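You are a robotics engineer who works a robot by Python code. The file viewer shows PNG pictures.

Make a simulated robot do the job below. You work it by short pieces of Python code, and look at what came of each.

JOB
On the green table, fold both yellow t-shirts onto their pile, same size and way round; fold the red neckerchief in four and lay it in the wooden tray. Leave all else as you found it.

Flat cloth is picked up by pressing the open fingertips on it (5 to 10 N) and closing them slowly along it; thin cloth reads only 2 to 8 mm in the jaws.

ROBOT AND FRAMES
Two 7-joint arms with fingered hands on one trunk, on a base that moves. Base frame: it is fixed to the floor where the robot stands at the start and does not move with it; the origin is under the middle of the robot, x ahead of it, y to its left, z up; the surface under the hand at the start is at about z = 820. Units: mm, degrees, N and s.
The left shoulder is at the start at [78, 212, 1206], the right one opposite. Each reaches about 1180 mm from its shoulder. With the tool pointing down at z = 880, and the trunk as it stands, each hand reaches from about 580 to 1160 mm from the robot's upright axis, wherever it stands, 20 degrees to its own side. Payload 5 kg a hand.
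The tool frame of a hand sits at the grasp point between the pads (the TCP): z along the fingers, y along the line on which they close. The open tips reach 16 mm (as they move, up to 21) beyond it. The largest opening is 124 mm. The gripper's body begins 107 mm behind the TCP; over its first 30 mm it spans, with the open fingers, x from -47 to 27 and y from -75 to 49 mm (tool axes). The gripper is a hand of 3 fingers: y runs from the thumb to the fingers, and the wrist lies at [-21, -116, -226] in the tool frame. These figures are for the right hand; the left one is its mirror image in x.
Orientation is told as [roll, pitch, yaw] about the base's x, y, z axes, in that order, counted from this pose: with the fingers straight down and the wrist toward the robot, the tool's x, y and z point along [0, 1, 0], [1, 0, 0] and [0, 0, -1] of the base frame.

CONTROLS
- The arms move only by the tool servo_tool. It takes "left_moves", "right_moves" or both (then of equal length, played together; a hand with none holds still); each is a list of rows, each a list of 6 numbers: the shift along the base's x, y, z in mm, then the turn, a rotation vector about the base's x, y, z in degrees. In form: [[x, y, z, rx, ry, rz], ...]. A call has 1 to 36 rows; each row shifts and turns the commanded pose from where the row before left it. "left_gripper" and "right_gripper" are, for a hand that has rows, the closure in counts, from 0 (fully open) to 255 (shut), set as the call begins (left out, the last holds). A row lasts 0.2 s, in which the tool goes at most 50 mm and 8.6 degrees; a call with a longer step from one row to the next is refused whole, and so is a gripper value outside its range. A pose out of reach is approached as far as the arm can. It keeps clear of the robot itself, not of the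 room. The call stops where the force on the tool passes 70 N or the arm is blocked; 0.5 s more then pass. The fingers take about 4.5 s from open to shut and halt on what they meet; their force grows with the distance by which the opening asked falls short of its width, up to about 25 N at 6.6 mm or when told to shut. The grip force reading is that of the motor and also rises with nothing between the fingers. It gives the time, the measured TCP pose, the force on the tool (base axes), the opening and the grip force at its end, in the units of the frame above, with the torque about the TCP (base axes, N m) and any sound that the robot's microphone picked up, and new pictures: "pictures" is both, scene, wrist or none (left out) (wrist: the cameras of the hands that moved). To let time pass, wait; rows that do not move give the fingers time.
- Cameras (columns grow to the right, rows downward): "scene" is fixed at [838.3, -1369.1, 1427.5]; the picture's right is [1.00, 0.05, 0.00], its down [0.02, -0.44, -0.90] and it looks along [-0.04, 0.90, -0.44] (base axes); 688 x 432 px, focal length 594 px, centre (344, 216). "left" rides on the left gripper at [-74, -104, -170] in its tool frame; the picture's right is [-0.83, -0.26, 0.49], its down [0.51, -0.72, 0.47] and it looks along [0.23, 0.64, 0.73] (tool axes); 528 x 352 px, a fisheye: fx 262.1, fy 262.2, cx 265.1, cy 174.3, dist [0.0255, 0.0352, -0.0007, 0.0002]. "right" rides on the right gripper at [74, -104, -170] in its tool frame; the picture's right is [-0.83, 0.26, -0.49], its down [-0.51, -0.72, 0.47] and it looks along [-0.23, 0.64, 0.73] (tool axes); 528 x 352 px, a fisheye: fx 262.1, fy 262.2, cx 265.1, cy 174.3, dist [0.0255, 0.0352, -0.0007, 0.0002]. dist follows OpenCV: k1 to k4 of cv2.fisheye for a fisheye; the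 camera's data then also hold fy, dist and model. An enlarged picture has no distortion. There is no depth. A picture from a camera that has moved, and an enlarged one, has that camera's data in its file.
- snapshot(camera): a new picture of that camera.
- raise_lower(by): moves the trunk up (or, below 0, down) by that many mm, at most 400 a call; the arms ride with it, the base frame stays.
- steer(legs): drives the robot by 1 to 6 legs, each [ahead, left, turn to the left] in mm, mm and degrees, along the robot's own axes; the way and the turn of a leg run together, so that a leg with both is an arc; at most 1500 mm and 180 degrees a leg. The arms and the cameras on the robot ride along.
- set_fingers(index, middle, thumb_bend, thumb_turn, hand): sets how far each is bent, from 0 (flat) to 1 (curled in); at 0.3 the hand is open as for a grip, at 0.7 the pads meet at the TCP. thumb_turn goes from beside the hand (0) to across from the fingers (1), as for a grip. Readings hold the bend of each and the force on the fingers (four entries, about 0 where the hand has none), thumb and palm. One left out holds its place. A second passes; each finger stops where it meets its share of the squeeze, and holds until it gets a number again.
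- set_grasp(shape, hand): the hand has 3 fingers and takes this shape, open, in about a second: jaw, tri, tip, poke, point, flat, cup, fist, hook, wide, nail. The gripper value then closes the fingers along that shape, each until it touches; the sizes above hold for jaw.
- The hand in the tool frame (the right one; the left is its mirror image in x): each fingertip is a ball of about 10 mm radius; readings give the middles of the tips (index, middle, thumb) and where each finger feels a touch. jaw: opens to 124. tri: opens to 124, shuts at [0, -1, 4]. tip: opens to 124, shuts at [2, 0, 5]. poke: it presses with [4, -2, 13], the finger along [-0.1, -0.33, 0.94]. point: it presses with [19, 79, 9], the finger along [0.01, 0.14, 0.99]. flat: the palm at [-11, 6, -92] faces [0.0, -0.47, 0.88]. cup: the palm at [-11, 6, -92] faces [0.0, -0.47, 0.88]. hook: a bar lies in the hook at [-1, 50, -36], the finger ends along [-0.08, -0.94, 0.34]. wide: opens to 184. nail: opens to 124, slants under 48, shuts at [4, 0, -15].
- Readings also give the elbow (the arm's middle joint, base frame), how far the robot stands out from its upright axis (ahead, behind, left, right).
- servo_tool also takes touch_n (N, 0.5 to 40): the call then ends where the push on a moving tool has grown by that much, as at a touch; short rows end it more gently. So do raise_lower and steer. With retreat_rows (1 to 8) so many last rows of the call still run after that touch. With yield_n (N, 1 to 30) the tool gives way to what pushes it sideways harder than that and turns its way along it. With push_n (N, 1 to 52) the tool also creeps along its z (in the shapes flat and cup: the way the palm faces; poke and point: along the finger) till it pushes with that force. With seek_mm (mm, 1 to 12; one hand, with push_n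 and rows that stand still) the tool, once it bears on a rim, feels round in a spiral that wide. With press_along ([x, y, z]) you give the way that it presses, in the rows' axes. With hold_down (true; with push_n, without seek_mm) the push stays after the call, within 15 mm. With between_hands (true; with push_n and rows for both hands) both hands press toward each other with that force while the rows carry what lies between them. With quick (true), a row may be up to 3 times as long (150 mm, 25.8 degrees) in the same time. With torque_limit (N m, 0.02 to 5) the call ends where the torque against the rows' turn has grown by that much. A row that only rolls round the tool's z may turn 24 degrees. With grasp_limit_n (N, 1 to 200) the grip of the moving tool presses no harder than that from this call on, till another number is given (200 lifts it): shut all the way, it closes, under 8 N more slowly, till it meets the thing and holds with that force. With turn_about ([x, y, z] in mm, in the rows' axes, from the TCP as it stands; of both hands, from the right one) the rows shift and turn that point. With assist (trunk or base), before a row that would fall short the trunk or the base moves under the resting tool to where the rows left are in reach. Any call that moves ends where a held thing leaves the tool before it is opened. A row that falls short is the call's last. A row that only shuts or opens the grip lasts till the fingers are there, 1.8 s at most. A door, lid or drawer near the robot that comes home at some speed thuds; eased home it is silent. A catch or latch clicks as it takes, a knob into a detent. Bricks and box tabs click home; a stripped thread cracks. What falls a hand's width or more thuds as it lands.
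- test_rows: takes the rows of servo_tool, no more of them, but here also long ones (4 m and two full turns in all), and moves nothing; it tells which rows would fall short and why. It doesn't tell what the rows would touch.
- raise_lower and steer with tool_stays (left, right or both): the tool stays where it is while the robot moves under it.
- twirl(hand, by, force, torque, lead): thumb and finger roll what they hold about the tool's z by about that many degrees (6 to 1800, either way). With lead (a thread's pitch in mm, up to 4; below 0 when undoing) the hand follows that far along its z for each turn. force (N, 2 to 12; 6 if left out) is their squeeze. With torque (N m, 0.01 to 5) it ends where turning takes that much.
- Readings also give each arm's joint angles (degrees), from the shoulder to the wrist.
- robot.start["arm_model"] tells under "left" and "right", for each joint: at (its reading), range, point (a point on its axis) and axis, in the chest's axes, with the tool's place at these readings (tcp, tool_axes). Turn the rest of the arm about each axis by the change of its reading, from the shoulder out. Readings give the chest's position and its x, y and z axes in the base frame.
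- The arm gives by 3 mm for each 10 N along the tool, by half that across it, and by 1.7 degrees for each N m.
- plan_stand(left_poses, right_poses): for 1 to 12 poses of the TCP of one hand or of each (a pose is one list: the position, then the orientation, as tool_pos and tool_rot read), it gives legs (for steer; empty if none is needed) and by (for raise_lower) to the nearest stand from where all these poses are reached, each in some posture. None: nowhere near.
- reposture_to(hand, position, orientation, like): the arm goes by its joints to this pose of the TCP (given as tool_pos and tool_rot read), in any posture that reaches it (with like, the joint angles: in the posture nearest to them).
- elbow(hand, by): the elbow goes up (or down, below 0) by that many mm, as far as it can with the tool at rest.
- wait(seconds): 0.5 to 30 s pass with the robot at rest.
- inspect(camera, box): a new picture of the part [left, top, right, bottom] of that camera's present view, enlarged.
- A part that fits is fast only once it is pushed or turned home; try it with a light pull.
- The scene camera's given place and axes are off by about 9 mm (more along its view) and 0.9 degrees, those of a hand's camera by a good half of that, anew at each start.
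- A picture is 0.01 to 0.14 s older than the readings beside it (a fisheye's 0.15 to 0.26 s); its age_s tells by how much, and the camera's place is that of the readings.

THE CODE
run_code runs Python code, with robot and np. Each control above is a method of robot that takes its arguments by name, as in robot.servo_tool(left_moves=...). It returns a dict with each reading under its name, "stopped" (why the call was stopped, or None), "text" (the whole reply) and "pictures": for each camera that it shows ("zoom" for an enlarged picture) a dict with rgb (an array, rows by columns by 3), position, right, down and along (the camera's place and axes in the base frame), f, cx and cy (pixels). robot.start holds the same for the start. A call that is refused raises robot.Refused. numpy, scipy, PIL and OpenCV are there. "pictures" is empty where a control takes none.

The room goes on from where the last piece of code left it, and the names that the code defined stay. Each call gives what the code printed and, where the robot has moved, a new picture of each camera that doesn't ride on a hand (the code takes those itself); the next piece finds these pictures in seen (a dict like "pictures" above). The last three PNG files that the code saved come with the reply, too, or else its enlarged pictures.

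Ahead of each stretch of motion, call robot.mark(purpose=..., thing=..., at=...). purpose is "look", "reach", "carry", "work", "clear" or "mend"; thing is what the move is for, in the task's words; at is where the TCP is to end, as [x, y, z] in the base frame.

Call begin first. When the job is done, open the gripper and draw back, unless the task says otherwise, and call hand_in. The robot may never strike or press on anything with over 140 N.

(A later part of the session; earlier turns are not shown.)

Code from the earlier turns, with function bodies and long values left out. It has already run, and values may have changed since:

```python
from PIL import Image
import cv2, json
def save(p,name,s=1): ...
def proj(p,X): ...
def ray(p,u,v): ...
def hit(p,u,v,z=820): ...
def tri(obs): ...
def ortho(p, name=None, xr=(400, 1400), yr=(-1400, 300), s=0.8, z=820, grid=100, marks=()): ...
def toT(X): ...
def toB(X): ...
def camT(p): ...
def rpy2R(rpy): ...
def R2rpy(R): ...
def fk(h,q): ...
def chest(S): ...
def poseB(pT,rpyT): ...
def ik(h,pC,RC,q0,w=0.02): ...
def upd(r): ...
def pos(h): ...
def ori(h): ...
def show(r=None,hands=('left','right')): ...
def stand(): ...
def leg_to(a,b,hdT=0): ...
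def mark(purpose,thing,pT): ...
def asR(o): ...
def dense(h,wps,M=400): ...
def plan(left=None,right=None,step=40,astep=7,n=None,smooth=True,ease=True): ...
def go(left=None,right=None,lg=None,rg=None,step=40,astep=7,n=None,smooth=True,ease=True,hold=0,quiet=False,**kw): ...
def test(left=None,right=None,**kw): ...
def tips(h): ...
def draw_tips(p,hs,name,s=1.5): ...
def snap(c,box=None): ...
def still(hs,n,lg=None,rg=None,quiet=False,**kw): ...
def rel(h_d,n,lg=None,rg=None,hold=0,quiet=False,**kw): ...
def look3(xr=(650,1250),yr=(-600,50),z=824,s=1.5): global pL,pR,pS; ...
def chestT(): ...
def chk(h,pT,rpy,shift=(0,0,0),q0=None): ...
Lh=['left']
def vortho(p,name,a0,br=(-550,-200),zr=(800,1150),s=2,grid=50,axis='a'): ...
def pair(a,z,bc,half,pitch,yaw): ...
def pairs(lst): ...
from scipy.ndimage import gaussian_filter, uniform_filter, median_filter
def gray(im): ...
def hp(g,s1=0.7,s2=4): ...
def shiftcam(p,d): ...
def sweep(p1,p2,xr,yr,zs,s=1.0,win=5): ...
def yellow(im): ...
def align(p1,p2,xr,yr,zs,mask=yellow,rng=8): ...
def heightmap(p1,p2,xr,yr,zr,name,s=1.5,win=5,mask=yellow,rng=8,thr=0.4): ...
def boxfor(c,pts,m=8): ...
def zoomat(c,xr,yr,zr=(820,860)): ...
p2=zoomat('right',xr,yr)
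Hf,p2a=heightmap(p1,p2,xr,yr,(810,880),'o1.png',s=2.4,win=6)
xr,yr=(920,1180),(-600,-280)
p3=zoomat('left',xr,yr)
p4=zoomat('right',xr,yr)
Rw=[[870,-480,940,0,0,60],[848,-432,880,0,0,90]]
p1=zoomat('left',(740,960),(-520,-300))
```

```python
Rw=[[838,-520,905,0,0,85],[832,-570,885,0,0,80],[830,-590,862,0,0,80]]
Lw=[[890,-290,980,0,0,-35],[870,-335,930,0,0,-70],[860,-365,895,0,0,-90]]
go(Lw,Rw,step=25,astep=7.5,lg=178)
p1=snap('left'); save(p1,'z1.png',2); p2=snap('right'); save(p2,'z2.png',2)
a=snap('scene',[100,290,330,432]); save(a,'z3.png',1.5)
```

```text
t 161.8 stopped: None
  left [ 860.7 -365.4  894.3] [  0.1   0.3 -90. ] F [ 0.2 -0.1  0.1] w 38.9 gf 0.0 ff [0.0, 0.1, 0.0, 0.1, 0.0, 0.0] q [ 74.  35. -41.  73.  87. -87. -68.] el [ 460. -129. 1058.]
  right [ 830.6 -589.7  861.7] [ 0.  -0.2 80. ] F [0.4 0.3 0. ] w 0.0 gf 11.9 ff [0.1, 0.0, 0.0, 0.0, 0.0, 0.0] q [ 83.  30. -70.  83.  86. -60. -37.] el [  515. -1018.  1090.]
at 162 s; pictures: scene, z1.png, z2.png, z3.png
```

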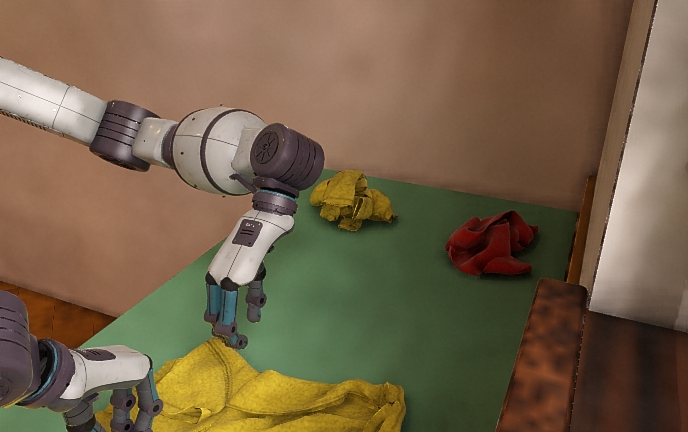

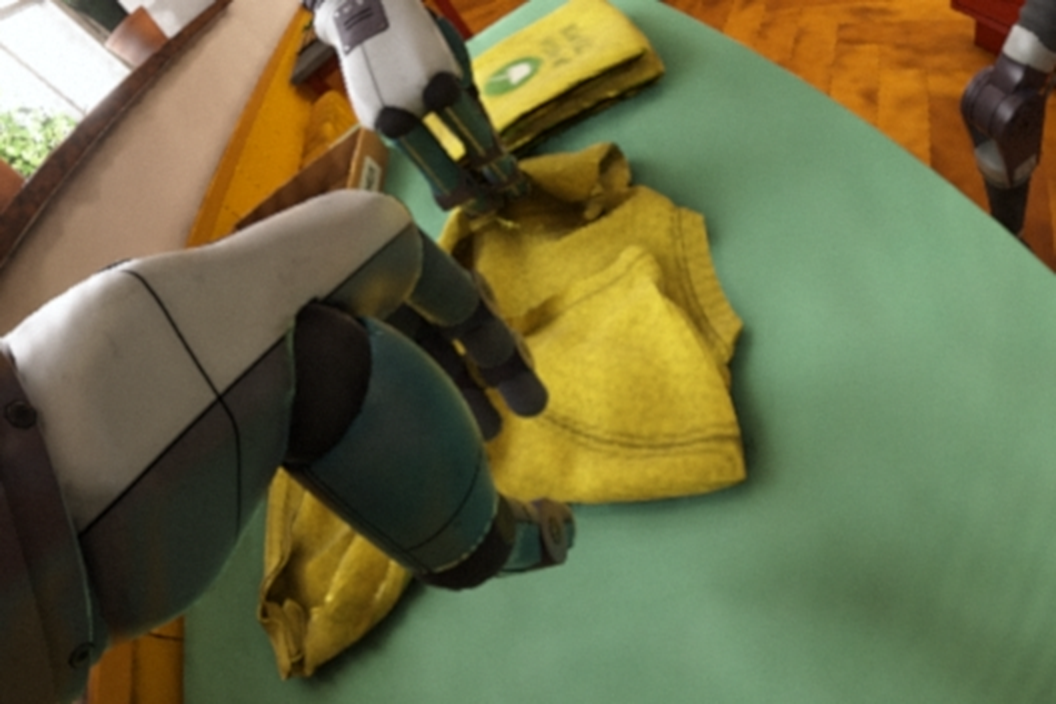

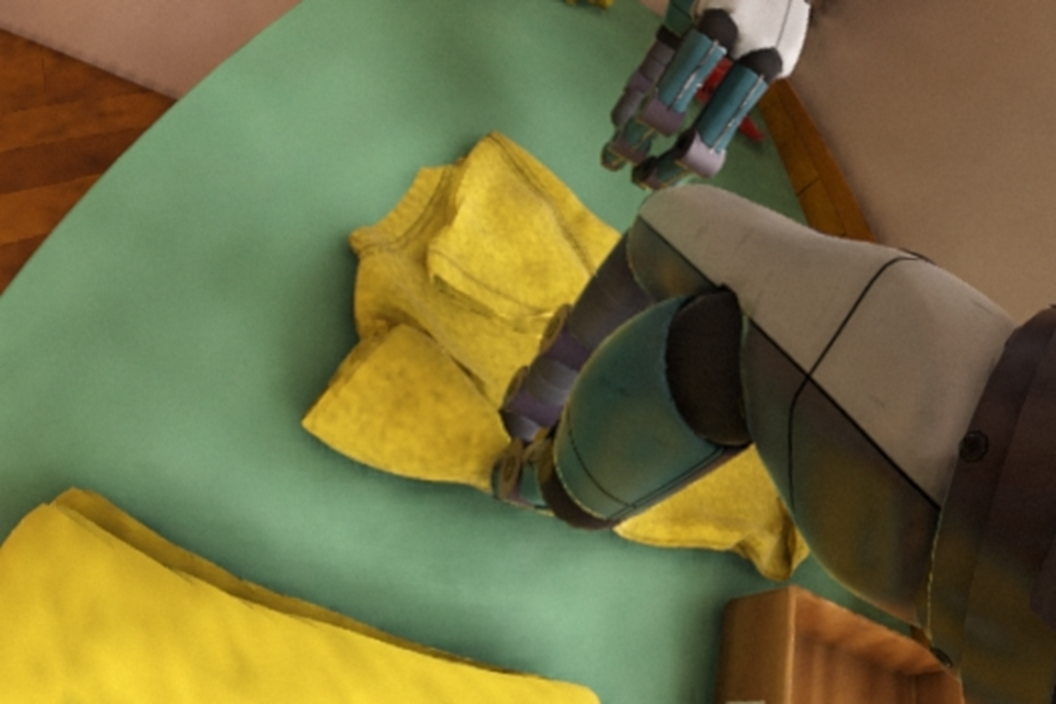

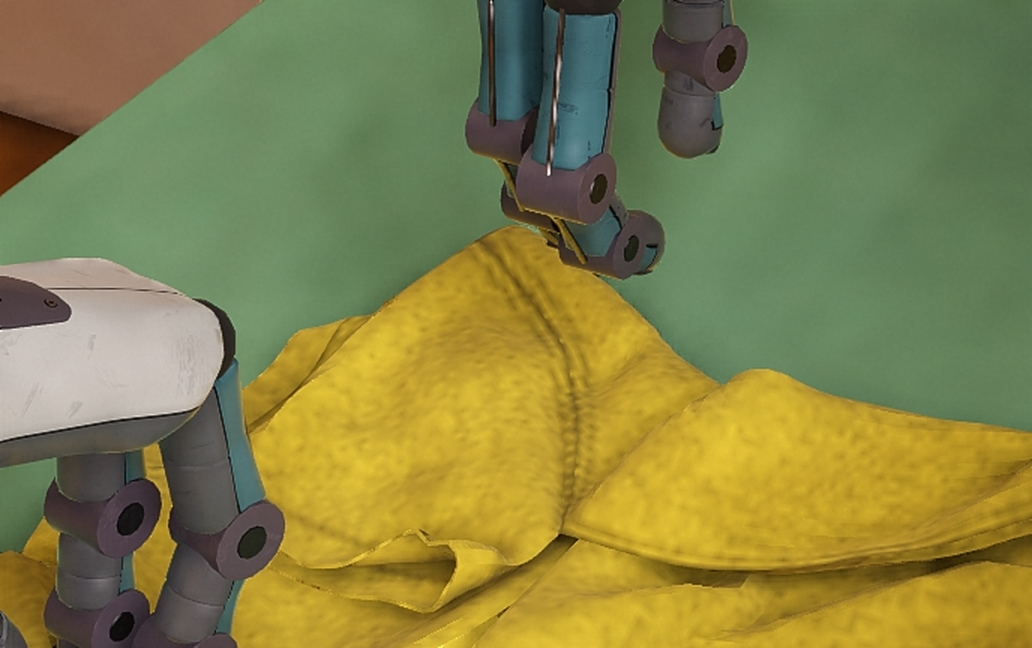

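```python
p1=snap('left',[230,100,380,250]); save(p1,'z1.png',1.6)
p2=snap('right',[190,90,300,200]); save(p2,'z2.png',1.6)
A=ortho(p1,None,xr=(730,950),yr=(-480,-260),s=2.8,z=830,grid=50,marks=tips('left'))
Bb=ortho(a,None,xr=(730,950),yr=(-480,-260),s=2.8,z=830,grid=50)
Image.fromarray(np.hstack([A,Bb])).save('o1.png')
```

```text
at 162 s; pictures: z1.png, z2.png, o1.png
```

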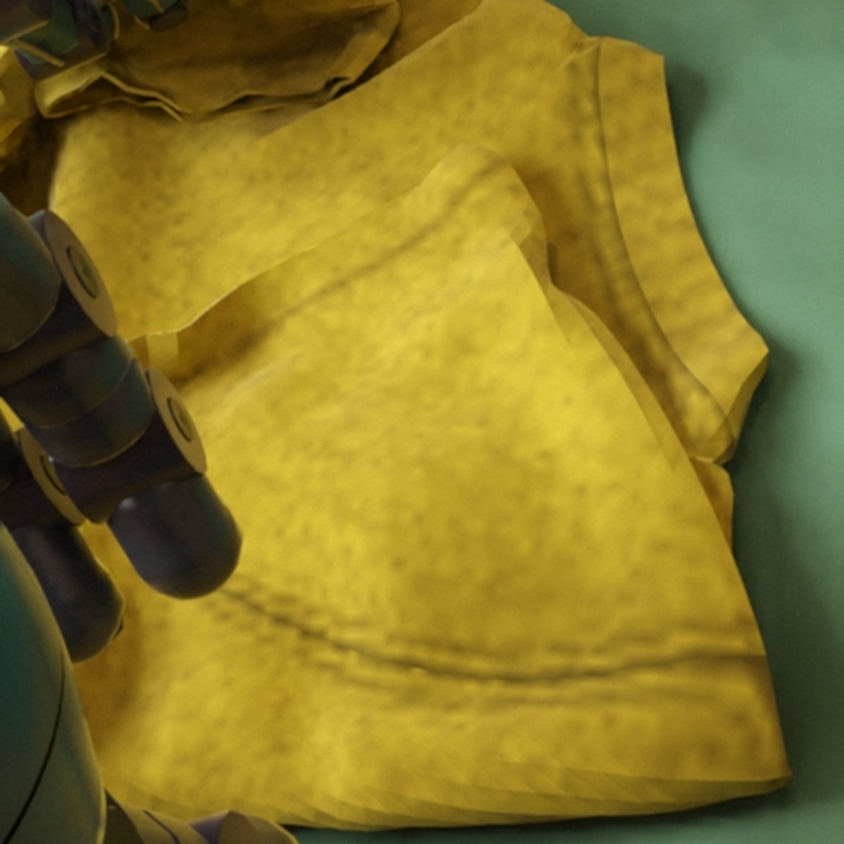

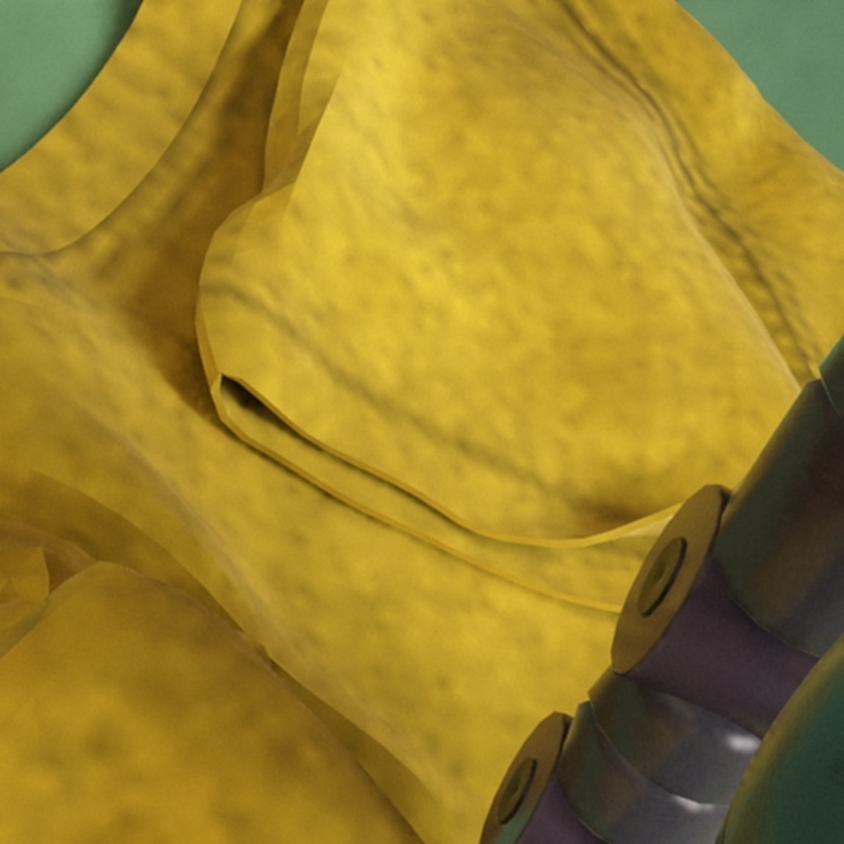

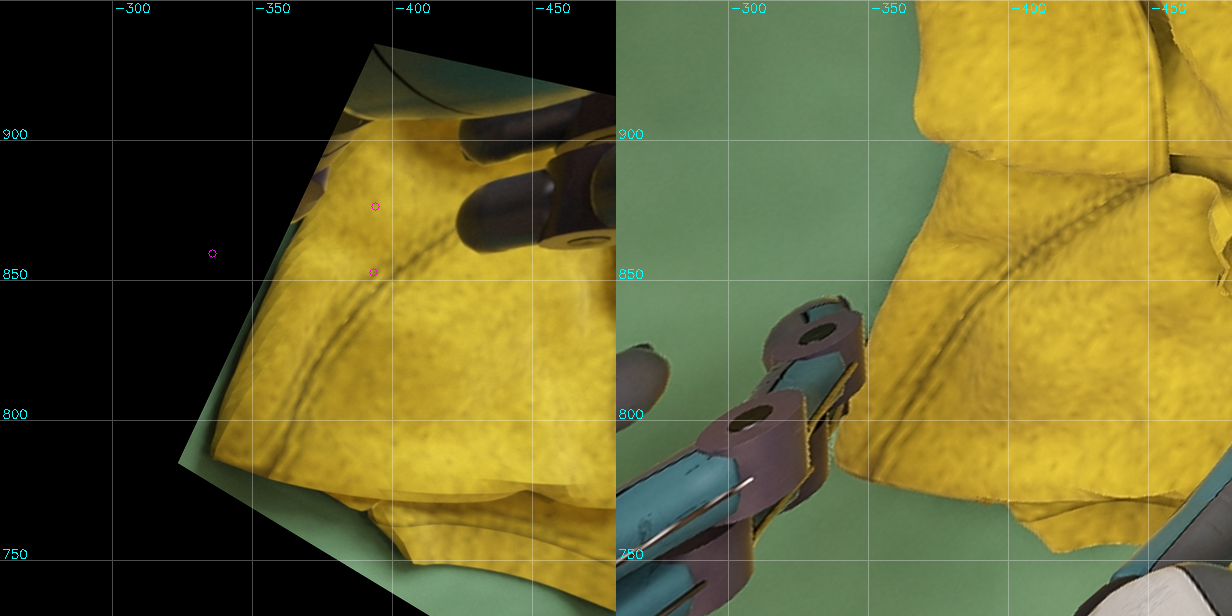

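```python
s=1.6
print(tri([(p1,468/s,145/s),(p2,222/s,376/s)]))
print(tri([(p1,550/s,285/s),(p2,265/s,190/s)]))
print(tri([(p1,180/s,330/s),(a,420/1.5,532/1.5)]))
A=ortho(p1,None,xr=(700,920),yr=(-600,-380),s=2.8,z=832,grid=50)
Bb=ortho(p2,None,xr=(700,920),yr=(-600,-380),s=2.8,z=832,grid=50)
Image.fromarray(np.hstack([A,Bb])).save('o2.png')
Hf,_=heightmap(p1,p2,(730,880),(-560,-420),(810,870),'o1.png',s=3,win=7)
```

```text
(array([ 776.86887786, -495.88874144,  830.61712363]), [2.9, 2.9])
(array([ 776.98041138, -451.57191398,  825.28346769]), [1.4, 1.4])
(array([ 854.64816241, -483.97930265,  839.85765641]), [1.9, 1.9])
align 0.55659306 3.0
at 162 s; pictures: o2.png, o1.png
```

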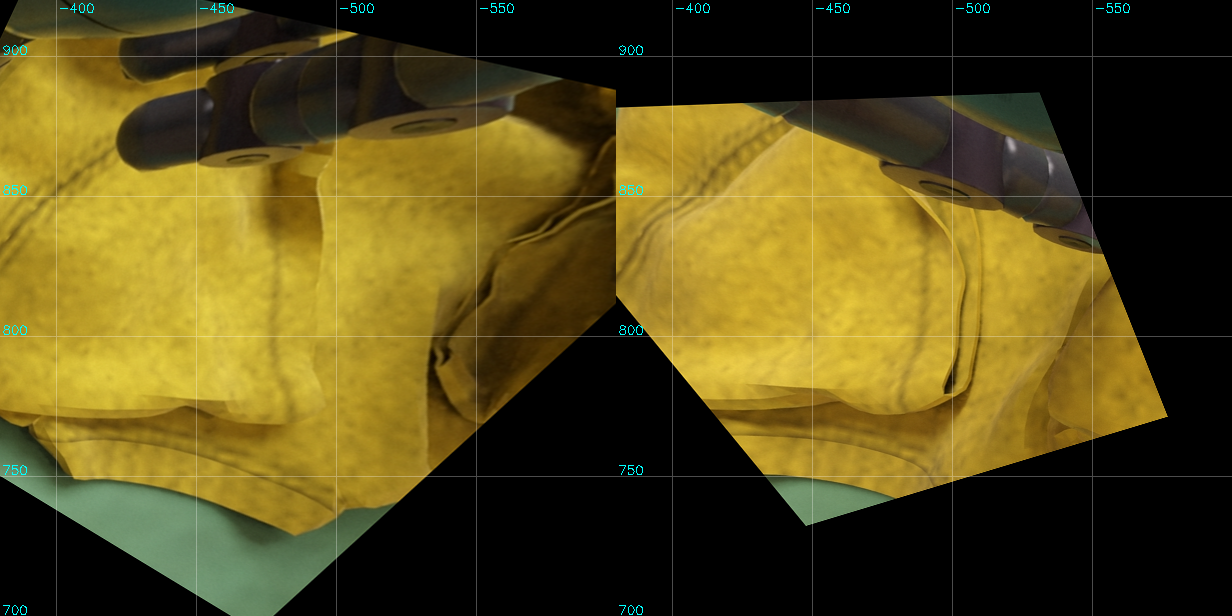

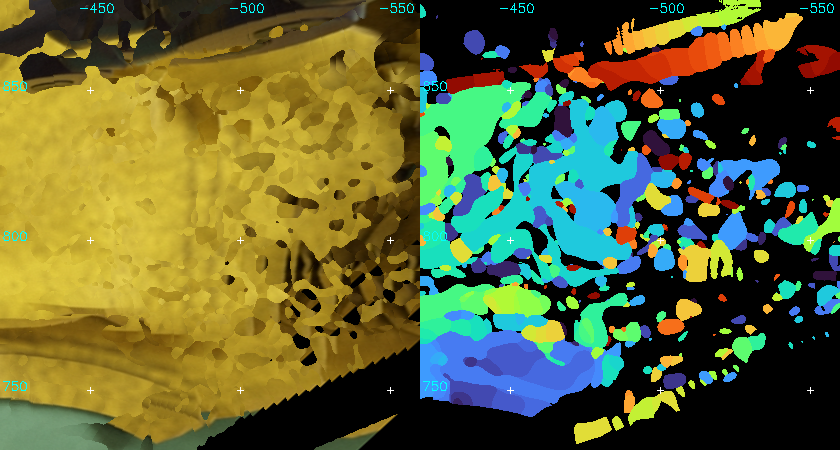

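```python
go(None,[[828,-605,866,0,0,80],[822,-620,905,0,0,75]],step=7,rg=175,quiet=True)
go([[850,-440,885,0,0,-90],[845,-474,868,0,0,-90]],[[800,-680,960,0,0,55],[770,-740,990,0,0,50]],step=30,quiet=True)
p2=zoomat('right',(730,920),(-600,-400)); save(p2,'z2.png',1.6)
p1=snap('left',[210,100,380,290]); save(p1,'z1.png',1.6)
a=snap('scene',[100,330,300,432]); save(a,'z3.png',1.5)
print(tips('left'))
```

```text
[[ 837.  -502.   862.5]
 [ 860.6 -502.9  862.6]
 [ 844.  -444.5  864.2]]
at 166 s; pictures: scene, z2.png, z1.png, z3.png
```

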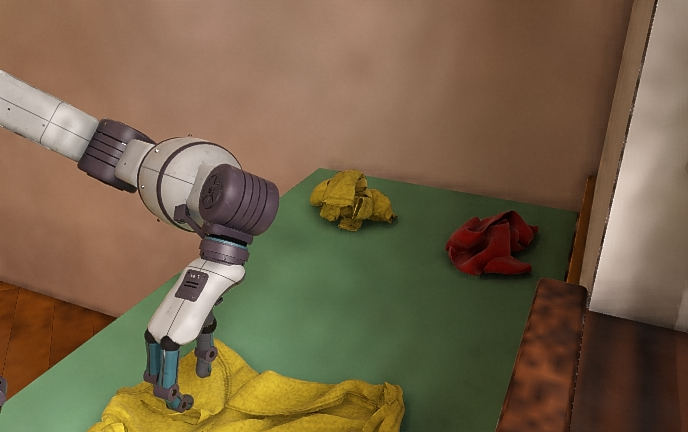

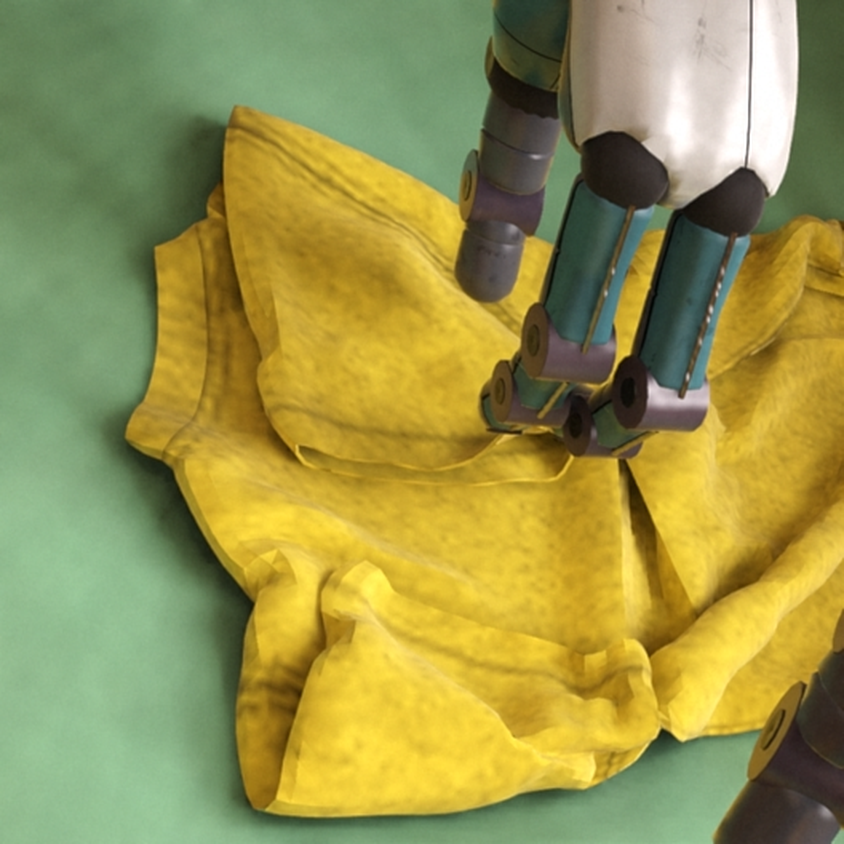

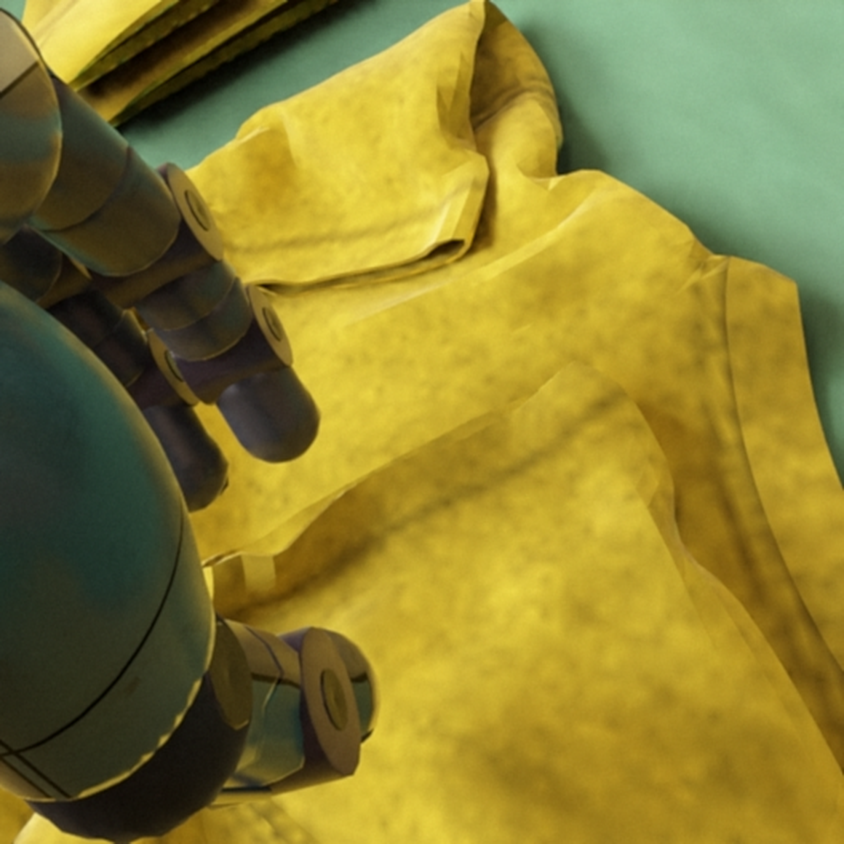

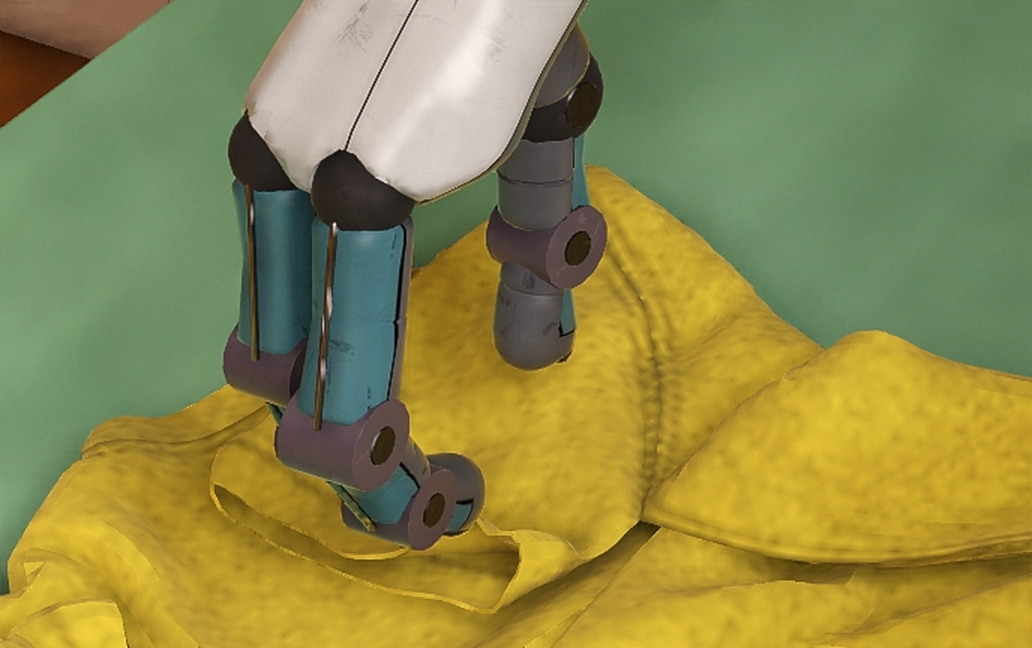

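```python
mark('mend','yellow t-shirt: open left sleeve',[900,-170,850])
go([[845,-476,842,0,0,-90]],None,step=12,quiet=True)
rel({'left':[0,10,0]},7,lg=255,hold=2,grasp_limit_n=12)
go([[848,-455,885,0,0,-90],[858,-410,935,0,0,-90]],None,step=20)
a=snap('scene',[100,250,330,432]); save(a,'z3.png',1.5)
p2=zoomat('right',(730,950),(-600,-330),(820,940)); save(p2,'z2.png',1.6)
```

```text
t 169.4 stopped: None
  left [ 844.5 -466.   842. ] [ -0.1  -0.3 -90. ] F [-0.3 -0.2 -0.1] w 0.0 gf 11.8 ff [0.0, 0.0, 0.0, 0.0, 0.1, 0.0] q [ 70.  30. -44.  75.  83. -81. -63.] el [ 462. -170. 1025.]
t 171.6 stopped: None
  left [ 858.4 -409.9  935.1] [  0.2   0.3 -90. ] F [-0.2  0.1 -0.2] w 0.0 gf 3.3 ff [0.0, 0.0, 0.0, 0.0, 0.1, 0.0] q [ 76.  34. -42.  76.  87. -88. -61.] el [ 475. -139. 1069.]
at 174 s; pictures: scene, z3.png, z2.png
```

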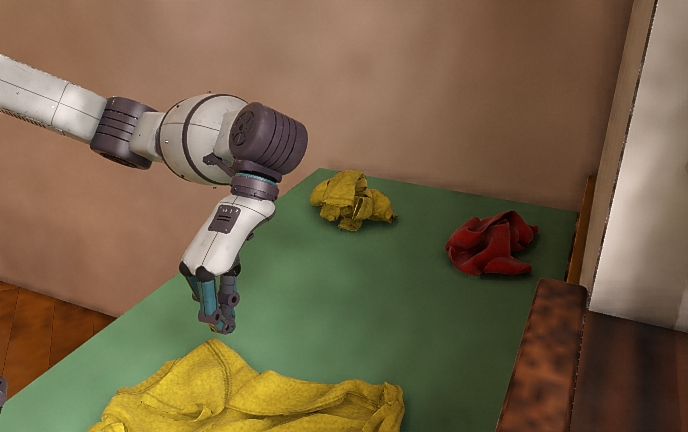

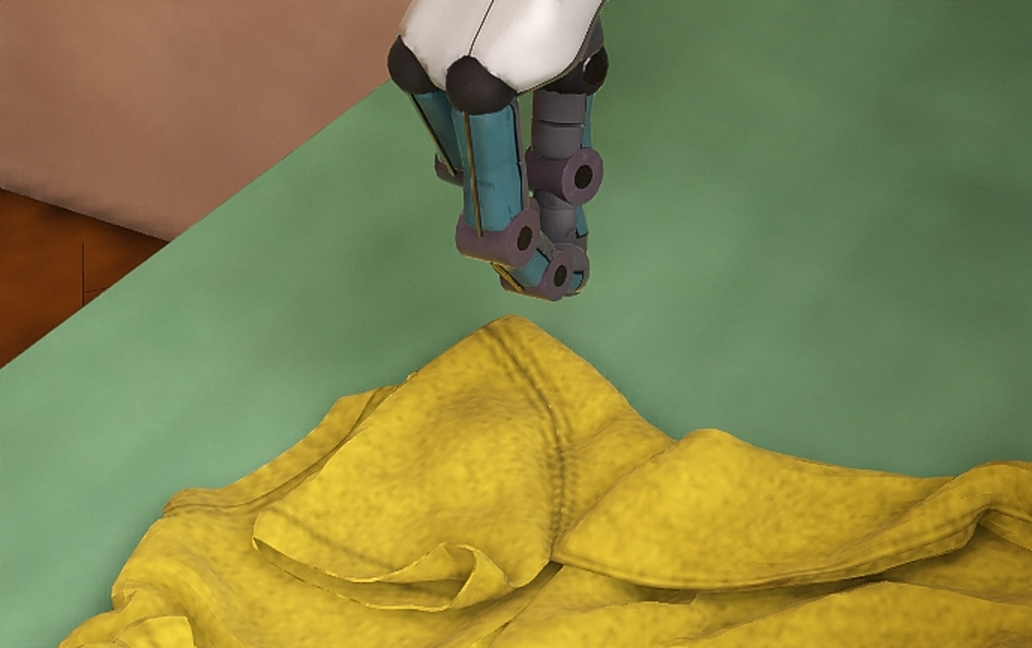

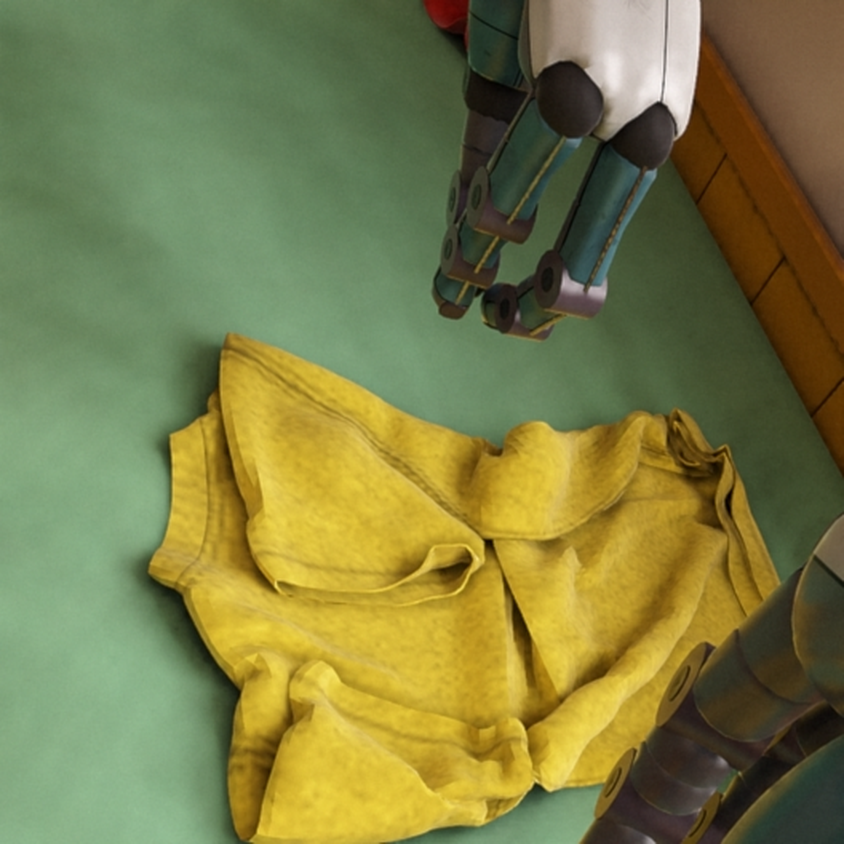

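```python
go([[845,-455,890,0,0,-90],[832,-471,858,0,0,-90]],None,step=14,lg=143,quiet=True)
go([[832,-471,837.5,0,0,-90]],None,step=10)
print(tips('left'))
rel({'left':[0,22,0]},10,lg=255,hold=2,grasp_limit_n=15)
go([[836,-440,885,0,0,-90],[846,-400,930,0,0,-90]],None,step=20)
a=snap('scene',[100,250,330,432]); save(a,'z3.png',1.5)
p2=zoomat('right',(730,950),(-600,-330),(820,940)); save(p2,'z2.png',1.6)
```

```text
t 179.1 stopped: None
  left [ 832.8 -470.9  837.7] [ -0.1  -0.3 -90. ] F [-0.3 -0.   0.5] w 54.9 gf 0.1 ff [0.0, 0.0, 0.0, 0.0, 0.1, 0.1] q [ 69.  30. -44.  78.  82. -80. -61.] el [ 456. -166. 1018.]
[[ 823.7 -506.9  832. ]
 [ 848.8 -507.9  833.5]
 [ 832.9 -432.5  834. ]]
t 182.0 stopped: None
  left [ 832.1 -449.4  837.7] [ -0.1  -0.2 -90. ] F [-0.1 -0.2  0.6] w 0.0 gf 15.0 ff [0.0, 0.0, 0.0, 0.1, 0.1, 0.1] q [ 69.  32. -43.  78.  83. -81. -63.] el [ 450. -156. 1020.]
t 184.2 stopped: None
  left [ 846.1 -399.6  929.3] [ -0.1  -0.3 -90. ] F [ 0.1 -0.2 -0.4] w 0.0 gf 14.7 ff [0.0, 0.0, 0.0, 0.1, 0.0, 0.0] q [ 74.  35. -41.  78.  88. -88. -62.] el [ 463. -129. 1062.]
at 185 s; pictures: scene, z3.png, z2.png
```

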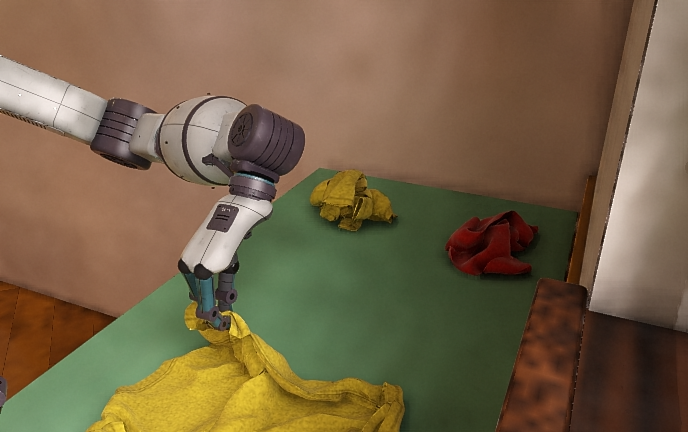

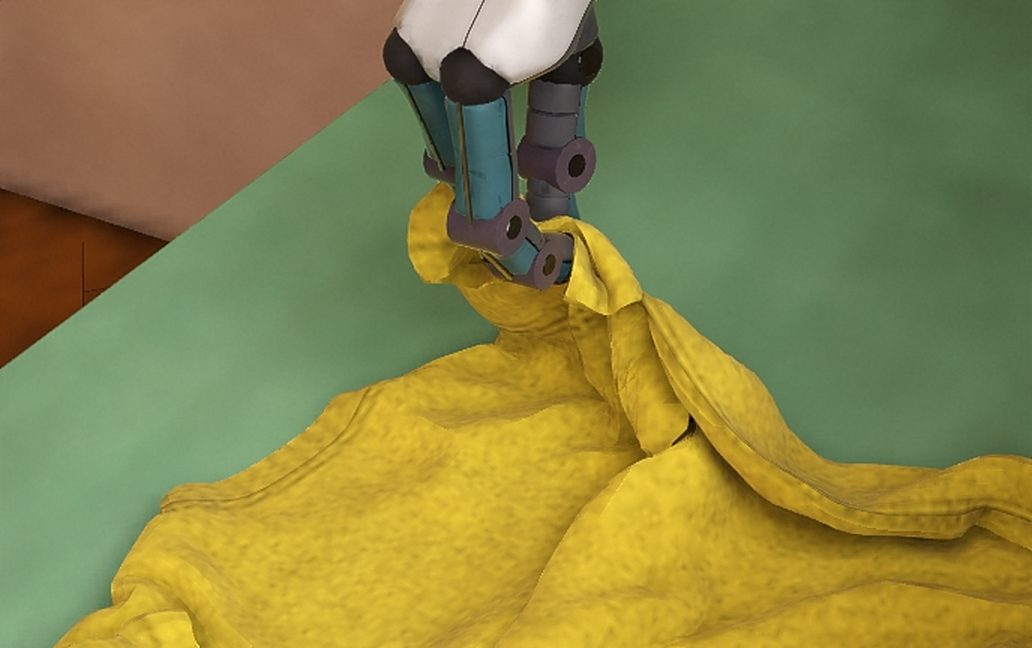

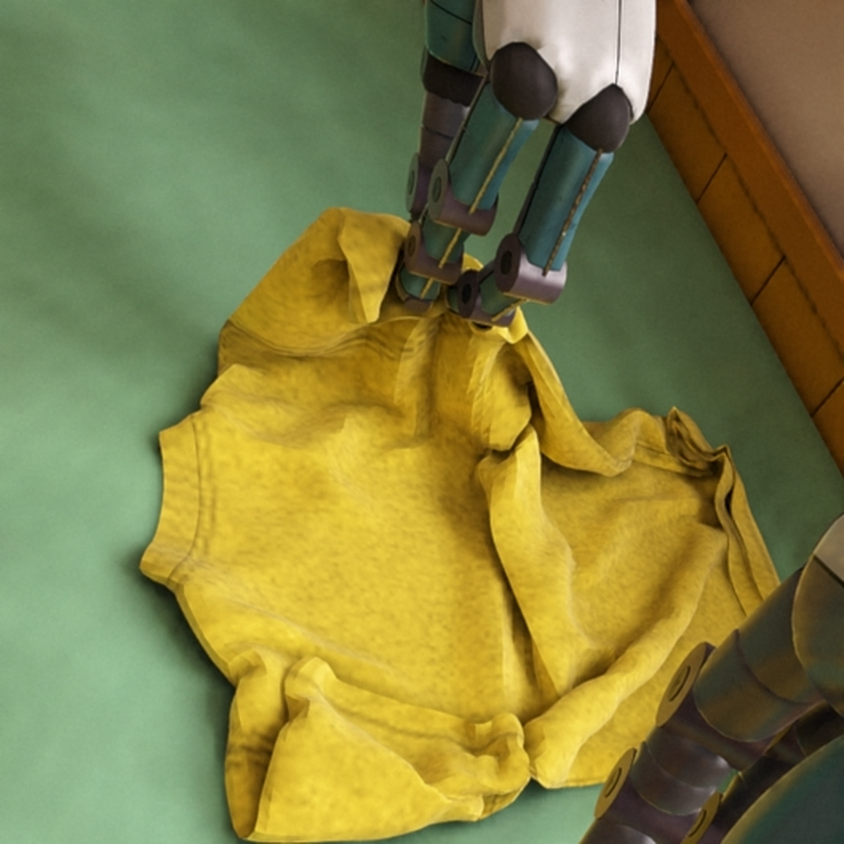

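```python
go([[852,-330,925,0,0,-90],[850,-240,880,0,0,-85],[835,-130,848,0,0,-80]],[[770,-700,995,0,0,42],[770,-650,1000,0,0,32],[770,-590,1000,0,0,20]],step=25)
go([[831,-105,846,0,0,-80],[824,-60,846,0,0,-80],[815,-45,890,0,0,-75]],None,step=7,lg=175,quiet=True)
a=snap('scene',[120,240,480,432]); save(a,'z3.png',1.5)
p2=zoomat('right',(700,1200),(-600,-50)); 
A=ortho(a,None,xr=(650,1200),yr=(-600,-30),s=1.2,z=826,grid=50); Bb=ortho(p2,None,xr=(650,1200),yr=(-600,-30),s=1.2,z=826,grid=50)
Image.fromarray(np.hstack([A,Bb])).save('o1.png')
```

```text
t 188.0 stopped: None
  left [ 834.3 -131.2  848.5] [ -0.1   0.2 -80.3] F [-0.1 -0.3 -0.1] w 0.0 gf 14.6 ff [0.1, 0.0, 0.0, 0.0, 0.0, 0.0] q [ 69.  47. -35.  61.  93. -86. -82.] el [ 394.  -50. 1077.]
  right [ 769.8 -590.4 1000. ] [-0.1  0.2 20. ] F [ 0.2 -0.1  0. ] w 38.3 gf 0.0 ff [0.0, 0.0, 0.1, 0.1, 0.1, 0.0] q [ 87.  34. -68. 113.  44. -82.  52.] el [  512. -1052.  1126.]
at 193 s; pictures: scene, z3.png, o1.png
```

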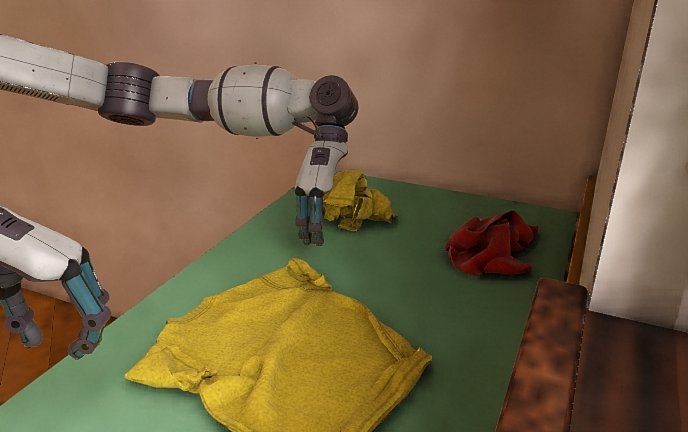

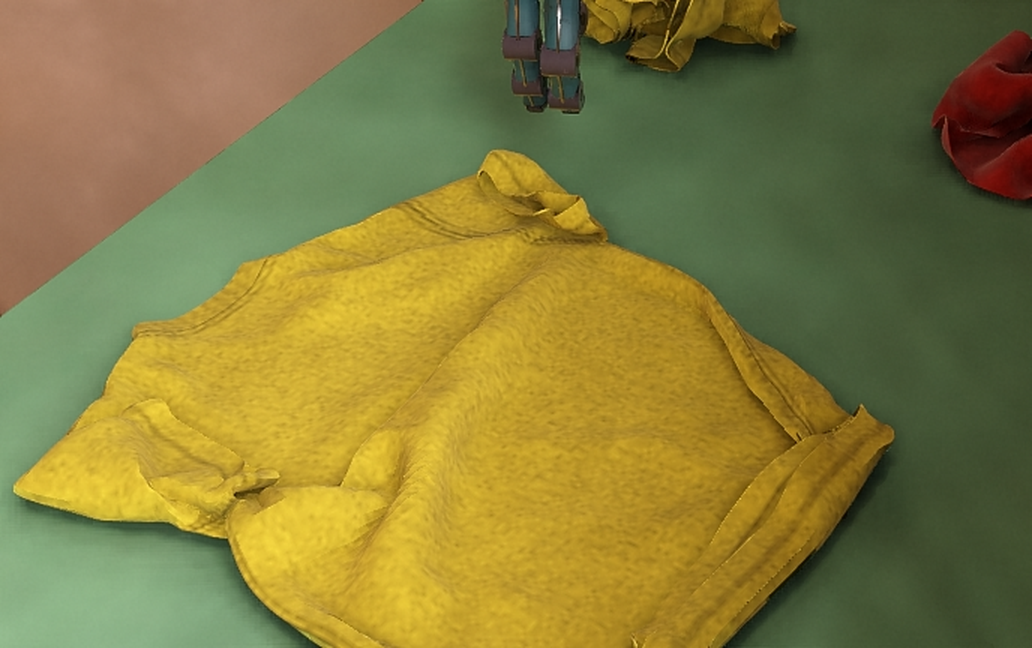

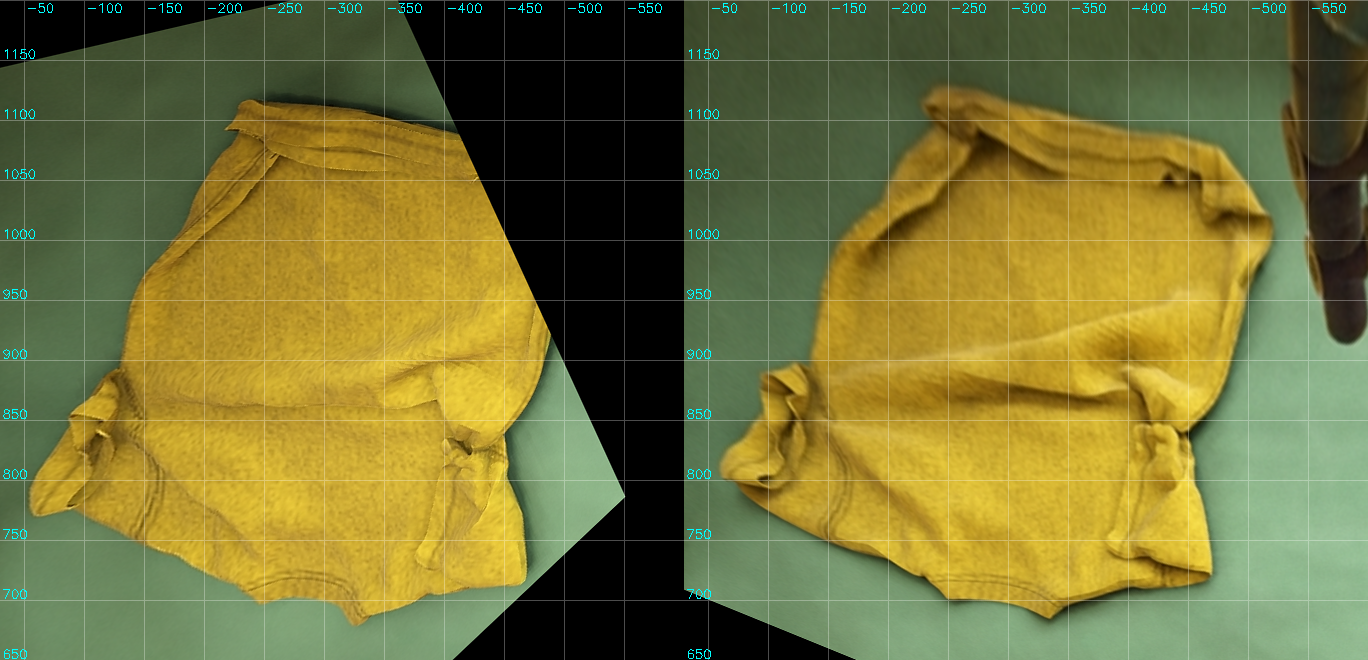

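```python
mark('mend','yellow t-shirt: shoulders',[782,-153,835])
r=upd(robot.steer(legs=[leg_to(95,-320)],tool_stays='both')); show(); print(stand())
Lw=[[795,-110,890,0,0,-40],[782,-153,846,0,0,-25]]
Rw=[[775,-470,930,0,0,55],[775,-392,885,0,0,85]]
go(Lw,Rw,step=25,astep=7.5,rg=143)
print(tips('left'),tips('right'))
p1=snap('left'); p2=snap('right',[150,150,330,330]); save(p2,'z2.png',1.6)
a=snap('scene',[110,330,250,420]); save(a,'z3.png',1.5)
ortho(p1,'o1.png',xr=(650,900),yr=(-500,-50),s=2.2,z=824,grid=50,marks=np.r_[tips('left'),tips('right')])
```

```text
t 199.4 stopped: None
  left [817.3 -50.1 889.6] [  0.1  -0.1 -74.9] F [ 0.1 -0.2 -0.2] w 40.5 gf 0.1 ff [0.1, 0.0, 0.1, 0.1, 0.1, 0.0] q [ 63.  47. -37.  90.  87. -76. -51.] el [ 397.  224. 1051.]
  right [ 769.7 -596.1  999.9] [ 0.   0.2 19.5] F [ 0.2  0.1 -0.1] w 38.3 gf 0.0 ff [0.0, 0.1, 0.1, 0.0, 0.0, 0.1] q [ 80.  66. -61. 119.  60. -64.  33.] el [ 351. -962. 1189.]
[ 9.70895218e+01 -3.23592374e+02  1.00000000e-01]
t 202.2 stopped: None
  left [ 781.7 -153.7  845.8] [  0.    0.  -25.1] F [-0.  -0.2  0.2] w 40.5 gf 0.1 ff [0.0, 0.0, 0.0, 0.0, 0.0, 0.1] q [ 51.  43. -39. 112.  40. -69.  20.] el [355. 196. 984.]
  right [ 774.9 -391.5  885.1] [ 0.  0. 85.] F [ 0.4 -0.3  0.1] w 51.5 gf 0.0 ff [0.0, 0.0, 0.0, 0.0, 0.1, 0.0] q [ 81.  42. -68.  98.  90. -62. -39.] el [ 483. -832. 1104.]
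[[ 805.2 -173.1  840.7]
 [ 813.6 -152.   841.1]
 [ 754.8 -140.2  842.8]] [[ 769.4 -354.8  880.1]
 [ 793.5 -356.   880.7]
 [ 771.4 -430.1  880.7]]
at 202 s; pictures: scene, z2.png, z3.png, o1.png
```

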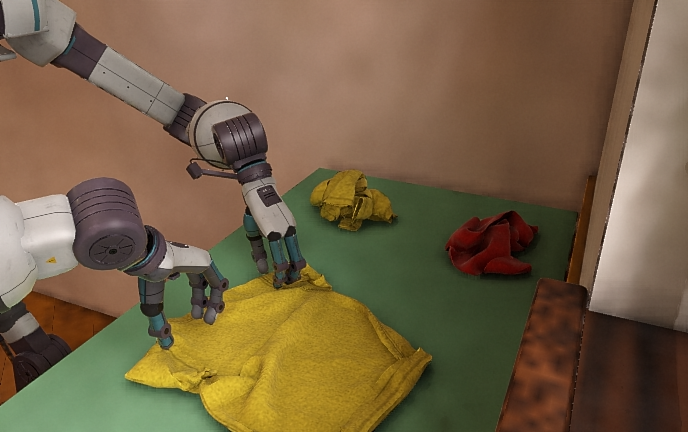

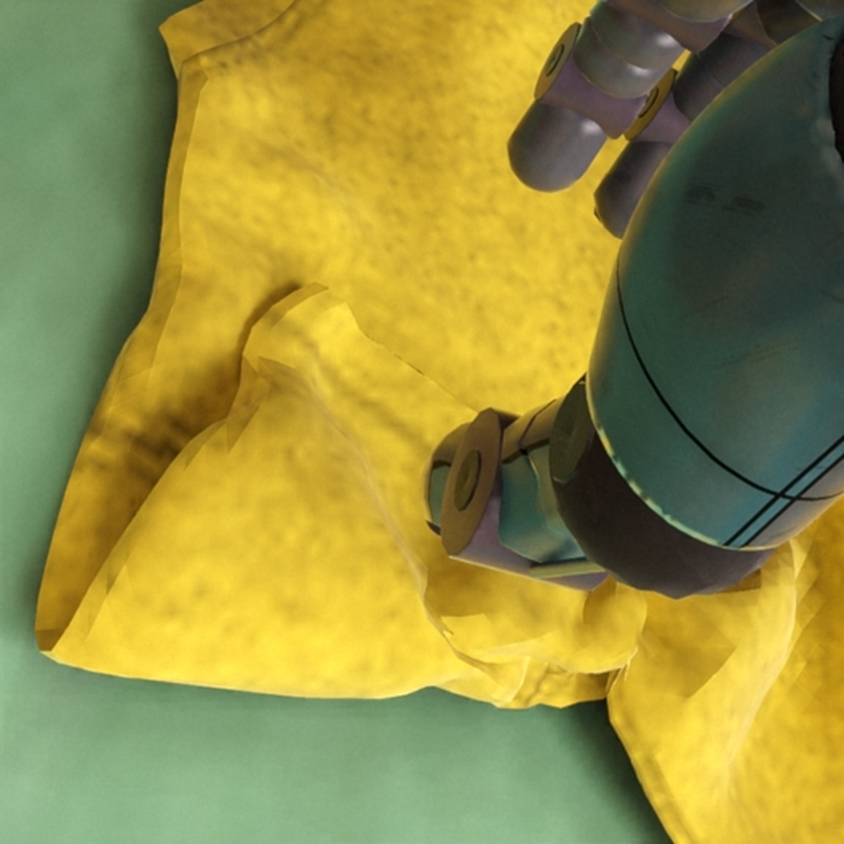

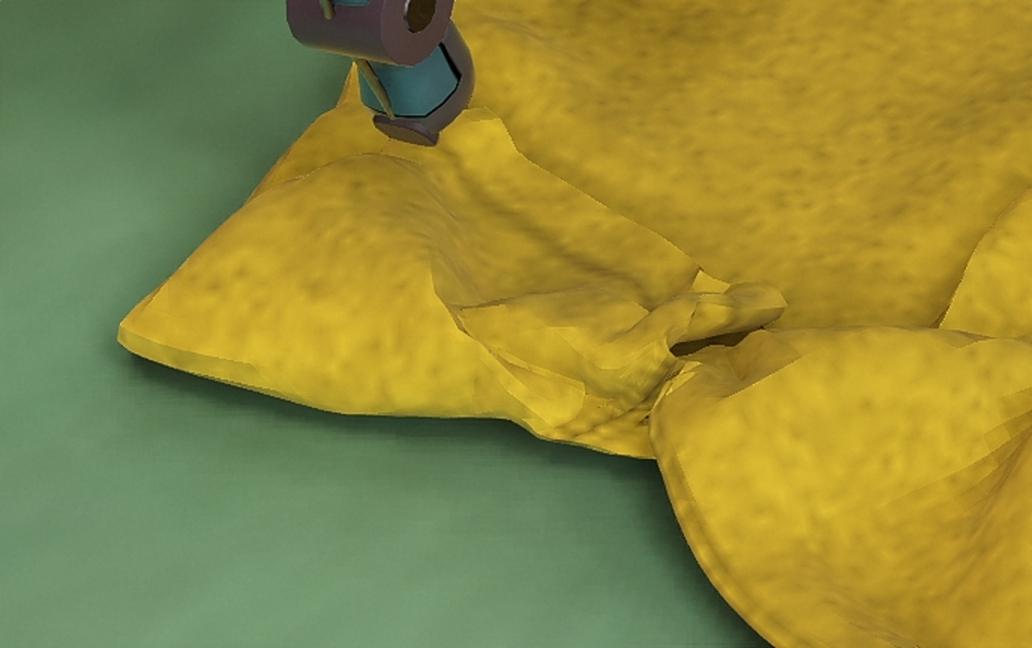

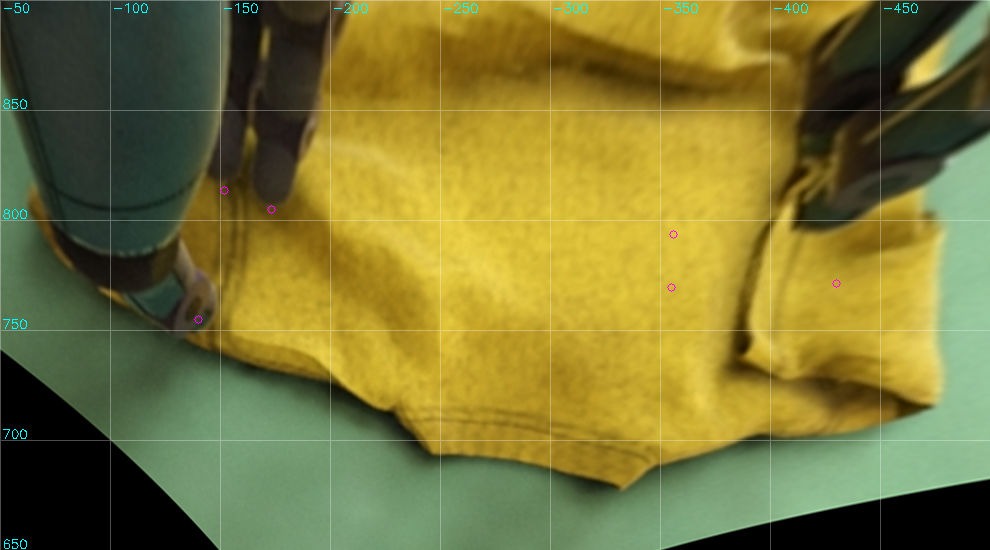

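```python
go([[777,-151,840,0,0,-25]],[[762,-398,860,0,15,85]],step=12,quiet=True)
still(Lh,4,push_n=6,quiet=True)
rel({'left':[22,-10,0]},7,lg=255,hold=3,push_n=6,grasp_limit_n=18)
go(None,[[760,-400,846,0,15,85]],step=10,quiet=True); print(tips('right'))
go(None,[[760,-450,846,0,15,85],[762,-520,846,0,15,85],[768,-580,846,0,15,85],[765,-590,885,0,10,70]],step=18)
a=snap('scene',[70,330,250,432]); save(a,'z3.png',1.5)
p1=snap('left',[300,0,528,200]); ortho(p1,'o1.png',xr=(650,950),yr=(-620,-250),s=2.2,z=824,grid=50)
```

```text
t 207.0 stopped: None
  left [ 798.9 -161.8  833.7] [  0.1  -0.1 -25.1] F [-1.  -1.5  5.5] w 0.0 gf 18.1 ff [0.1, 0.0, 0.0, 0.1, 0.0, 0.0] q [ 52.  41. -39. 108.  39. -68.  19.] el [365. 182. 977.]
[[ 754.1 -366.3  831.8]
 [ 778.2 -367.3  832.1]
 [ 756.4 -438.8  852. ]]
t 212.2 stopped: None
  right [ 764.9 -589.8  885.1] [ 0.3  9.7 69.8] F [ 0.4  0.1 -0.1] w 51.7 gf 0.0 ff [0.0, 0.1, 0.0, 0.1, 0.0, 0.0] q [ 81.  58. -69. 101.  88. -64. -34.] el [ 400. -926. 1157.]
at 214 s; pictures: scene, z3.png, o1.png
```

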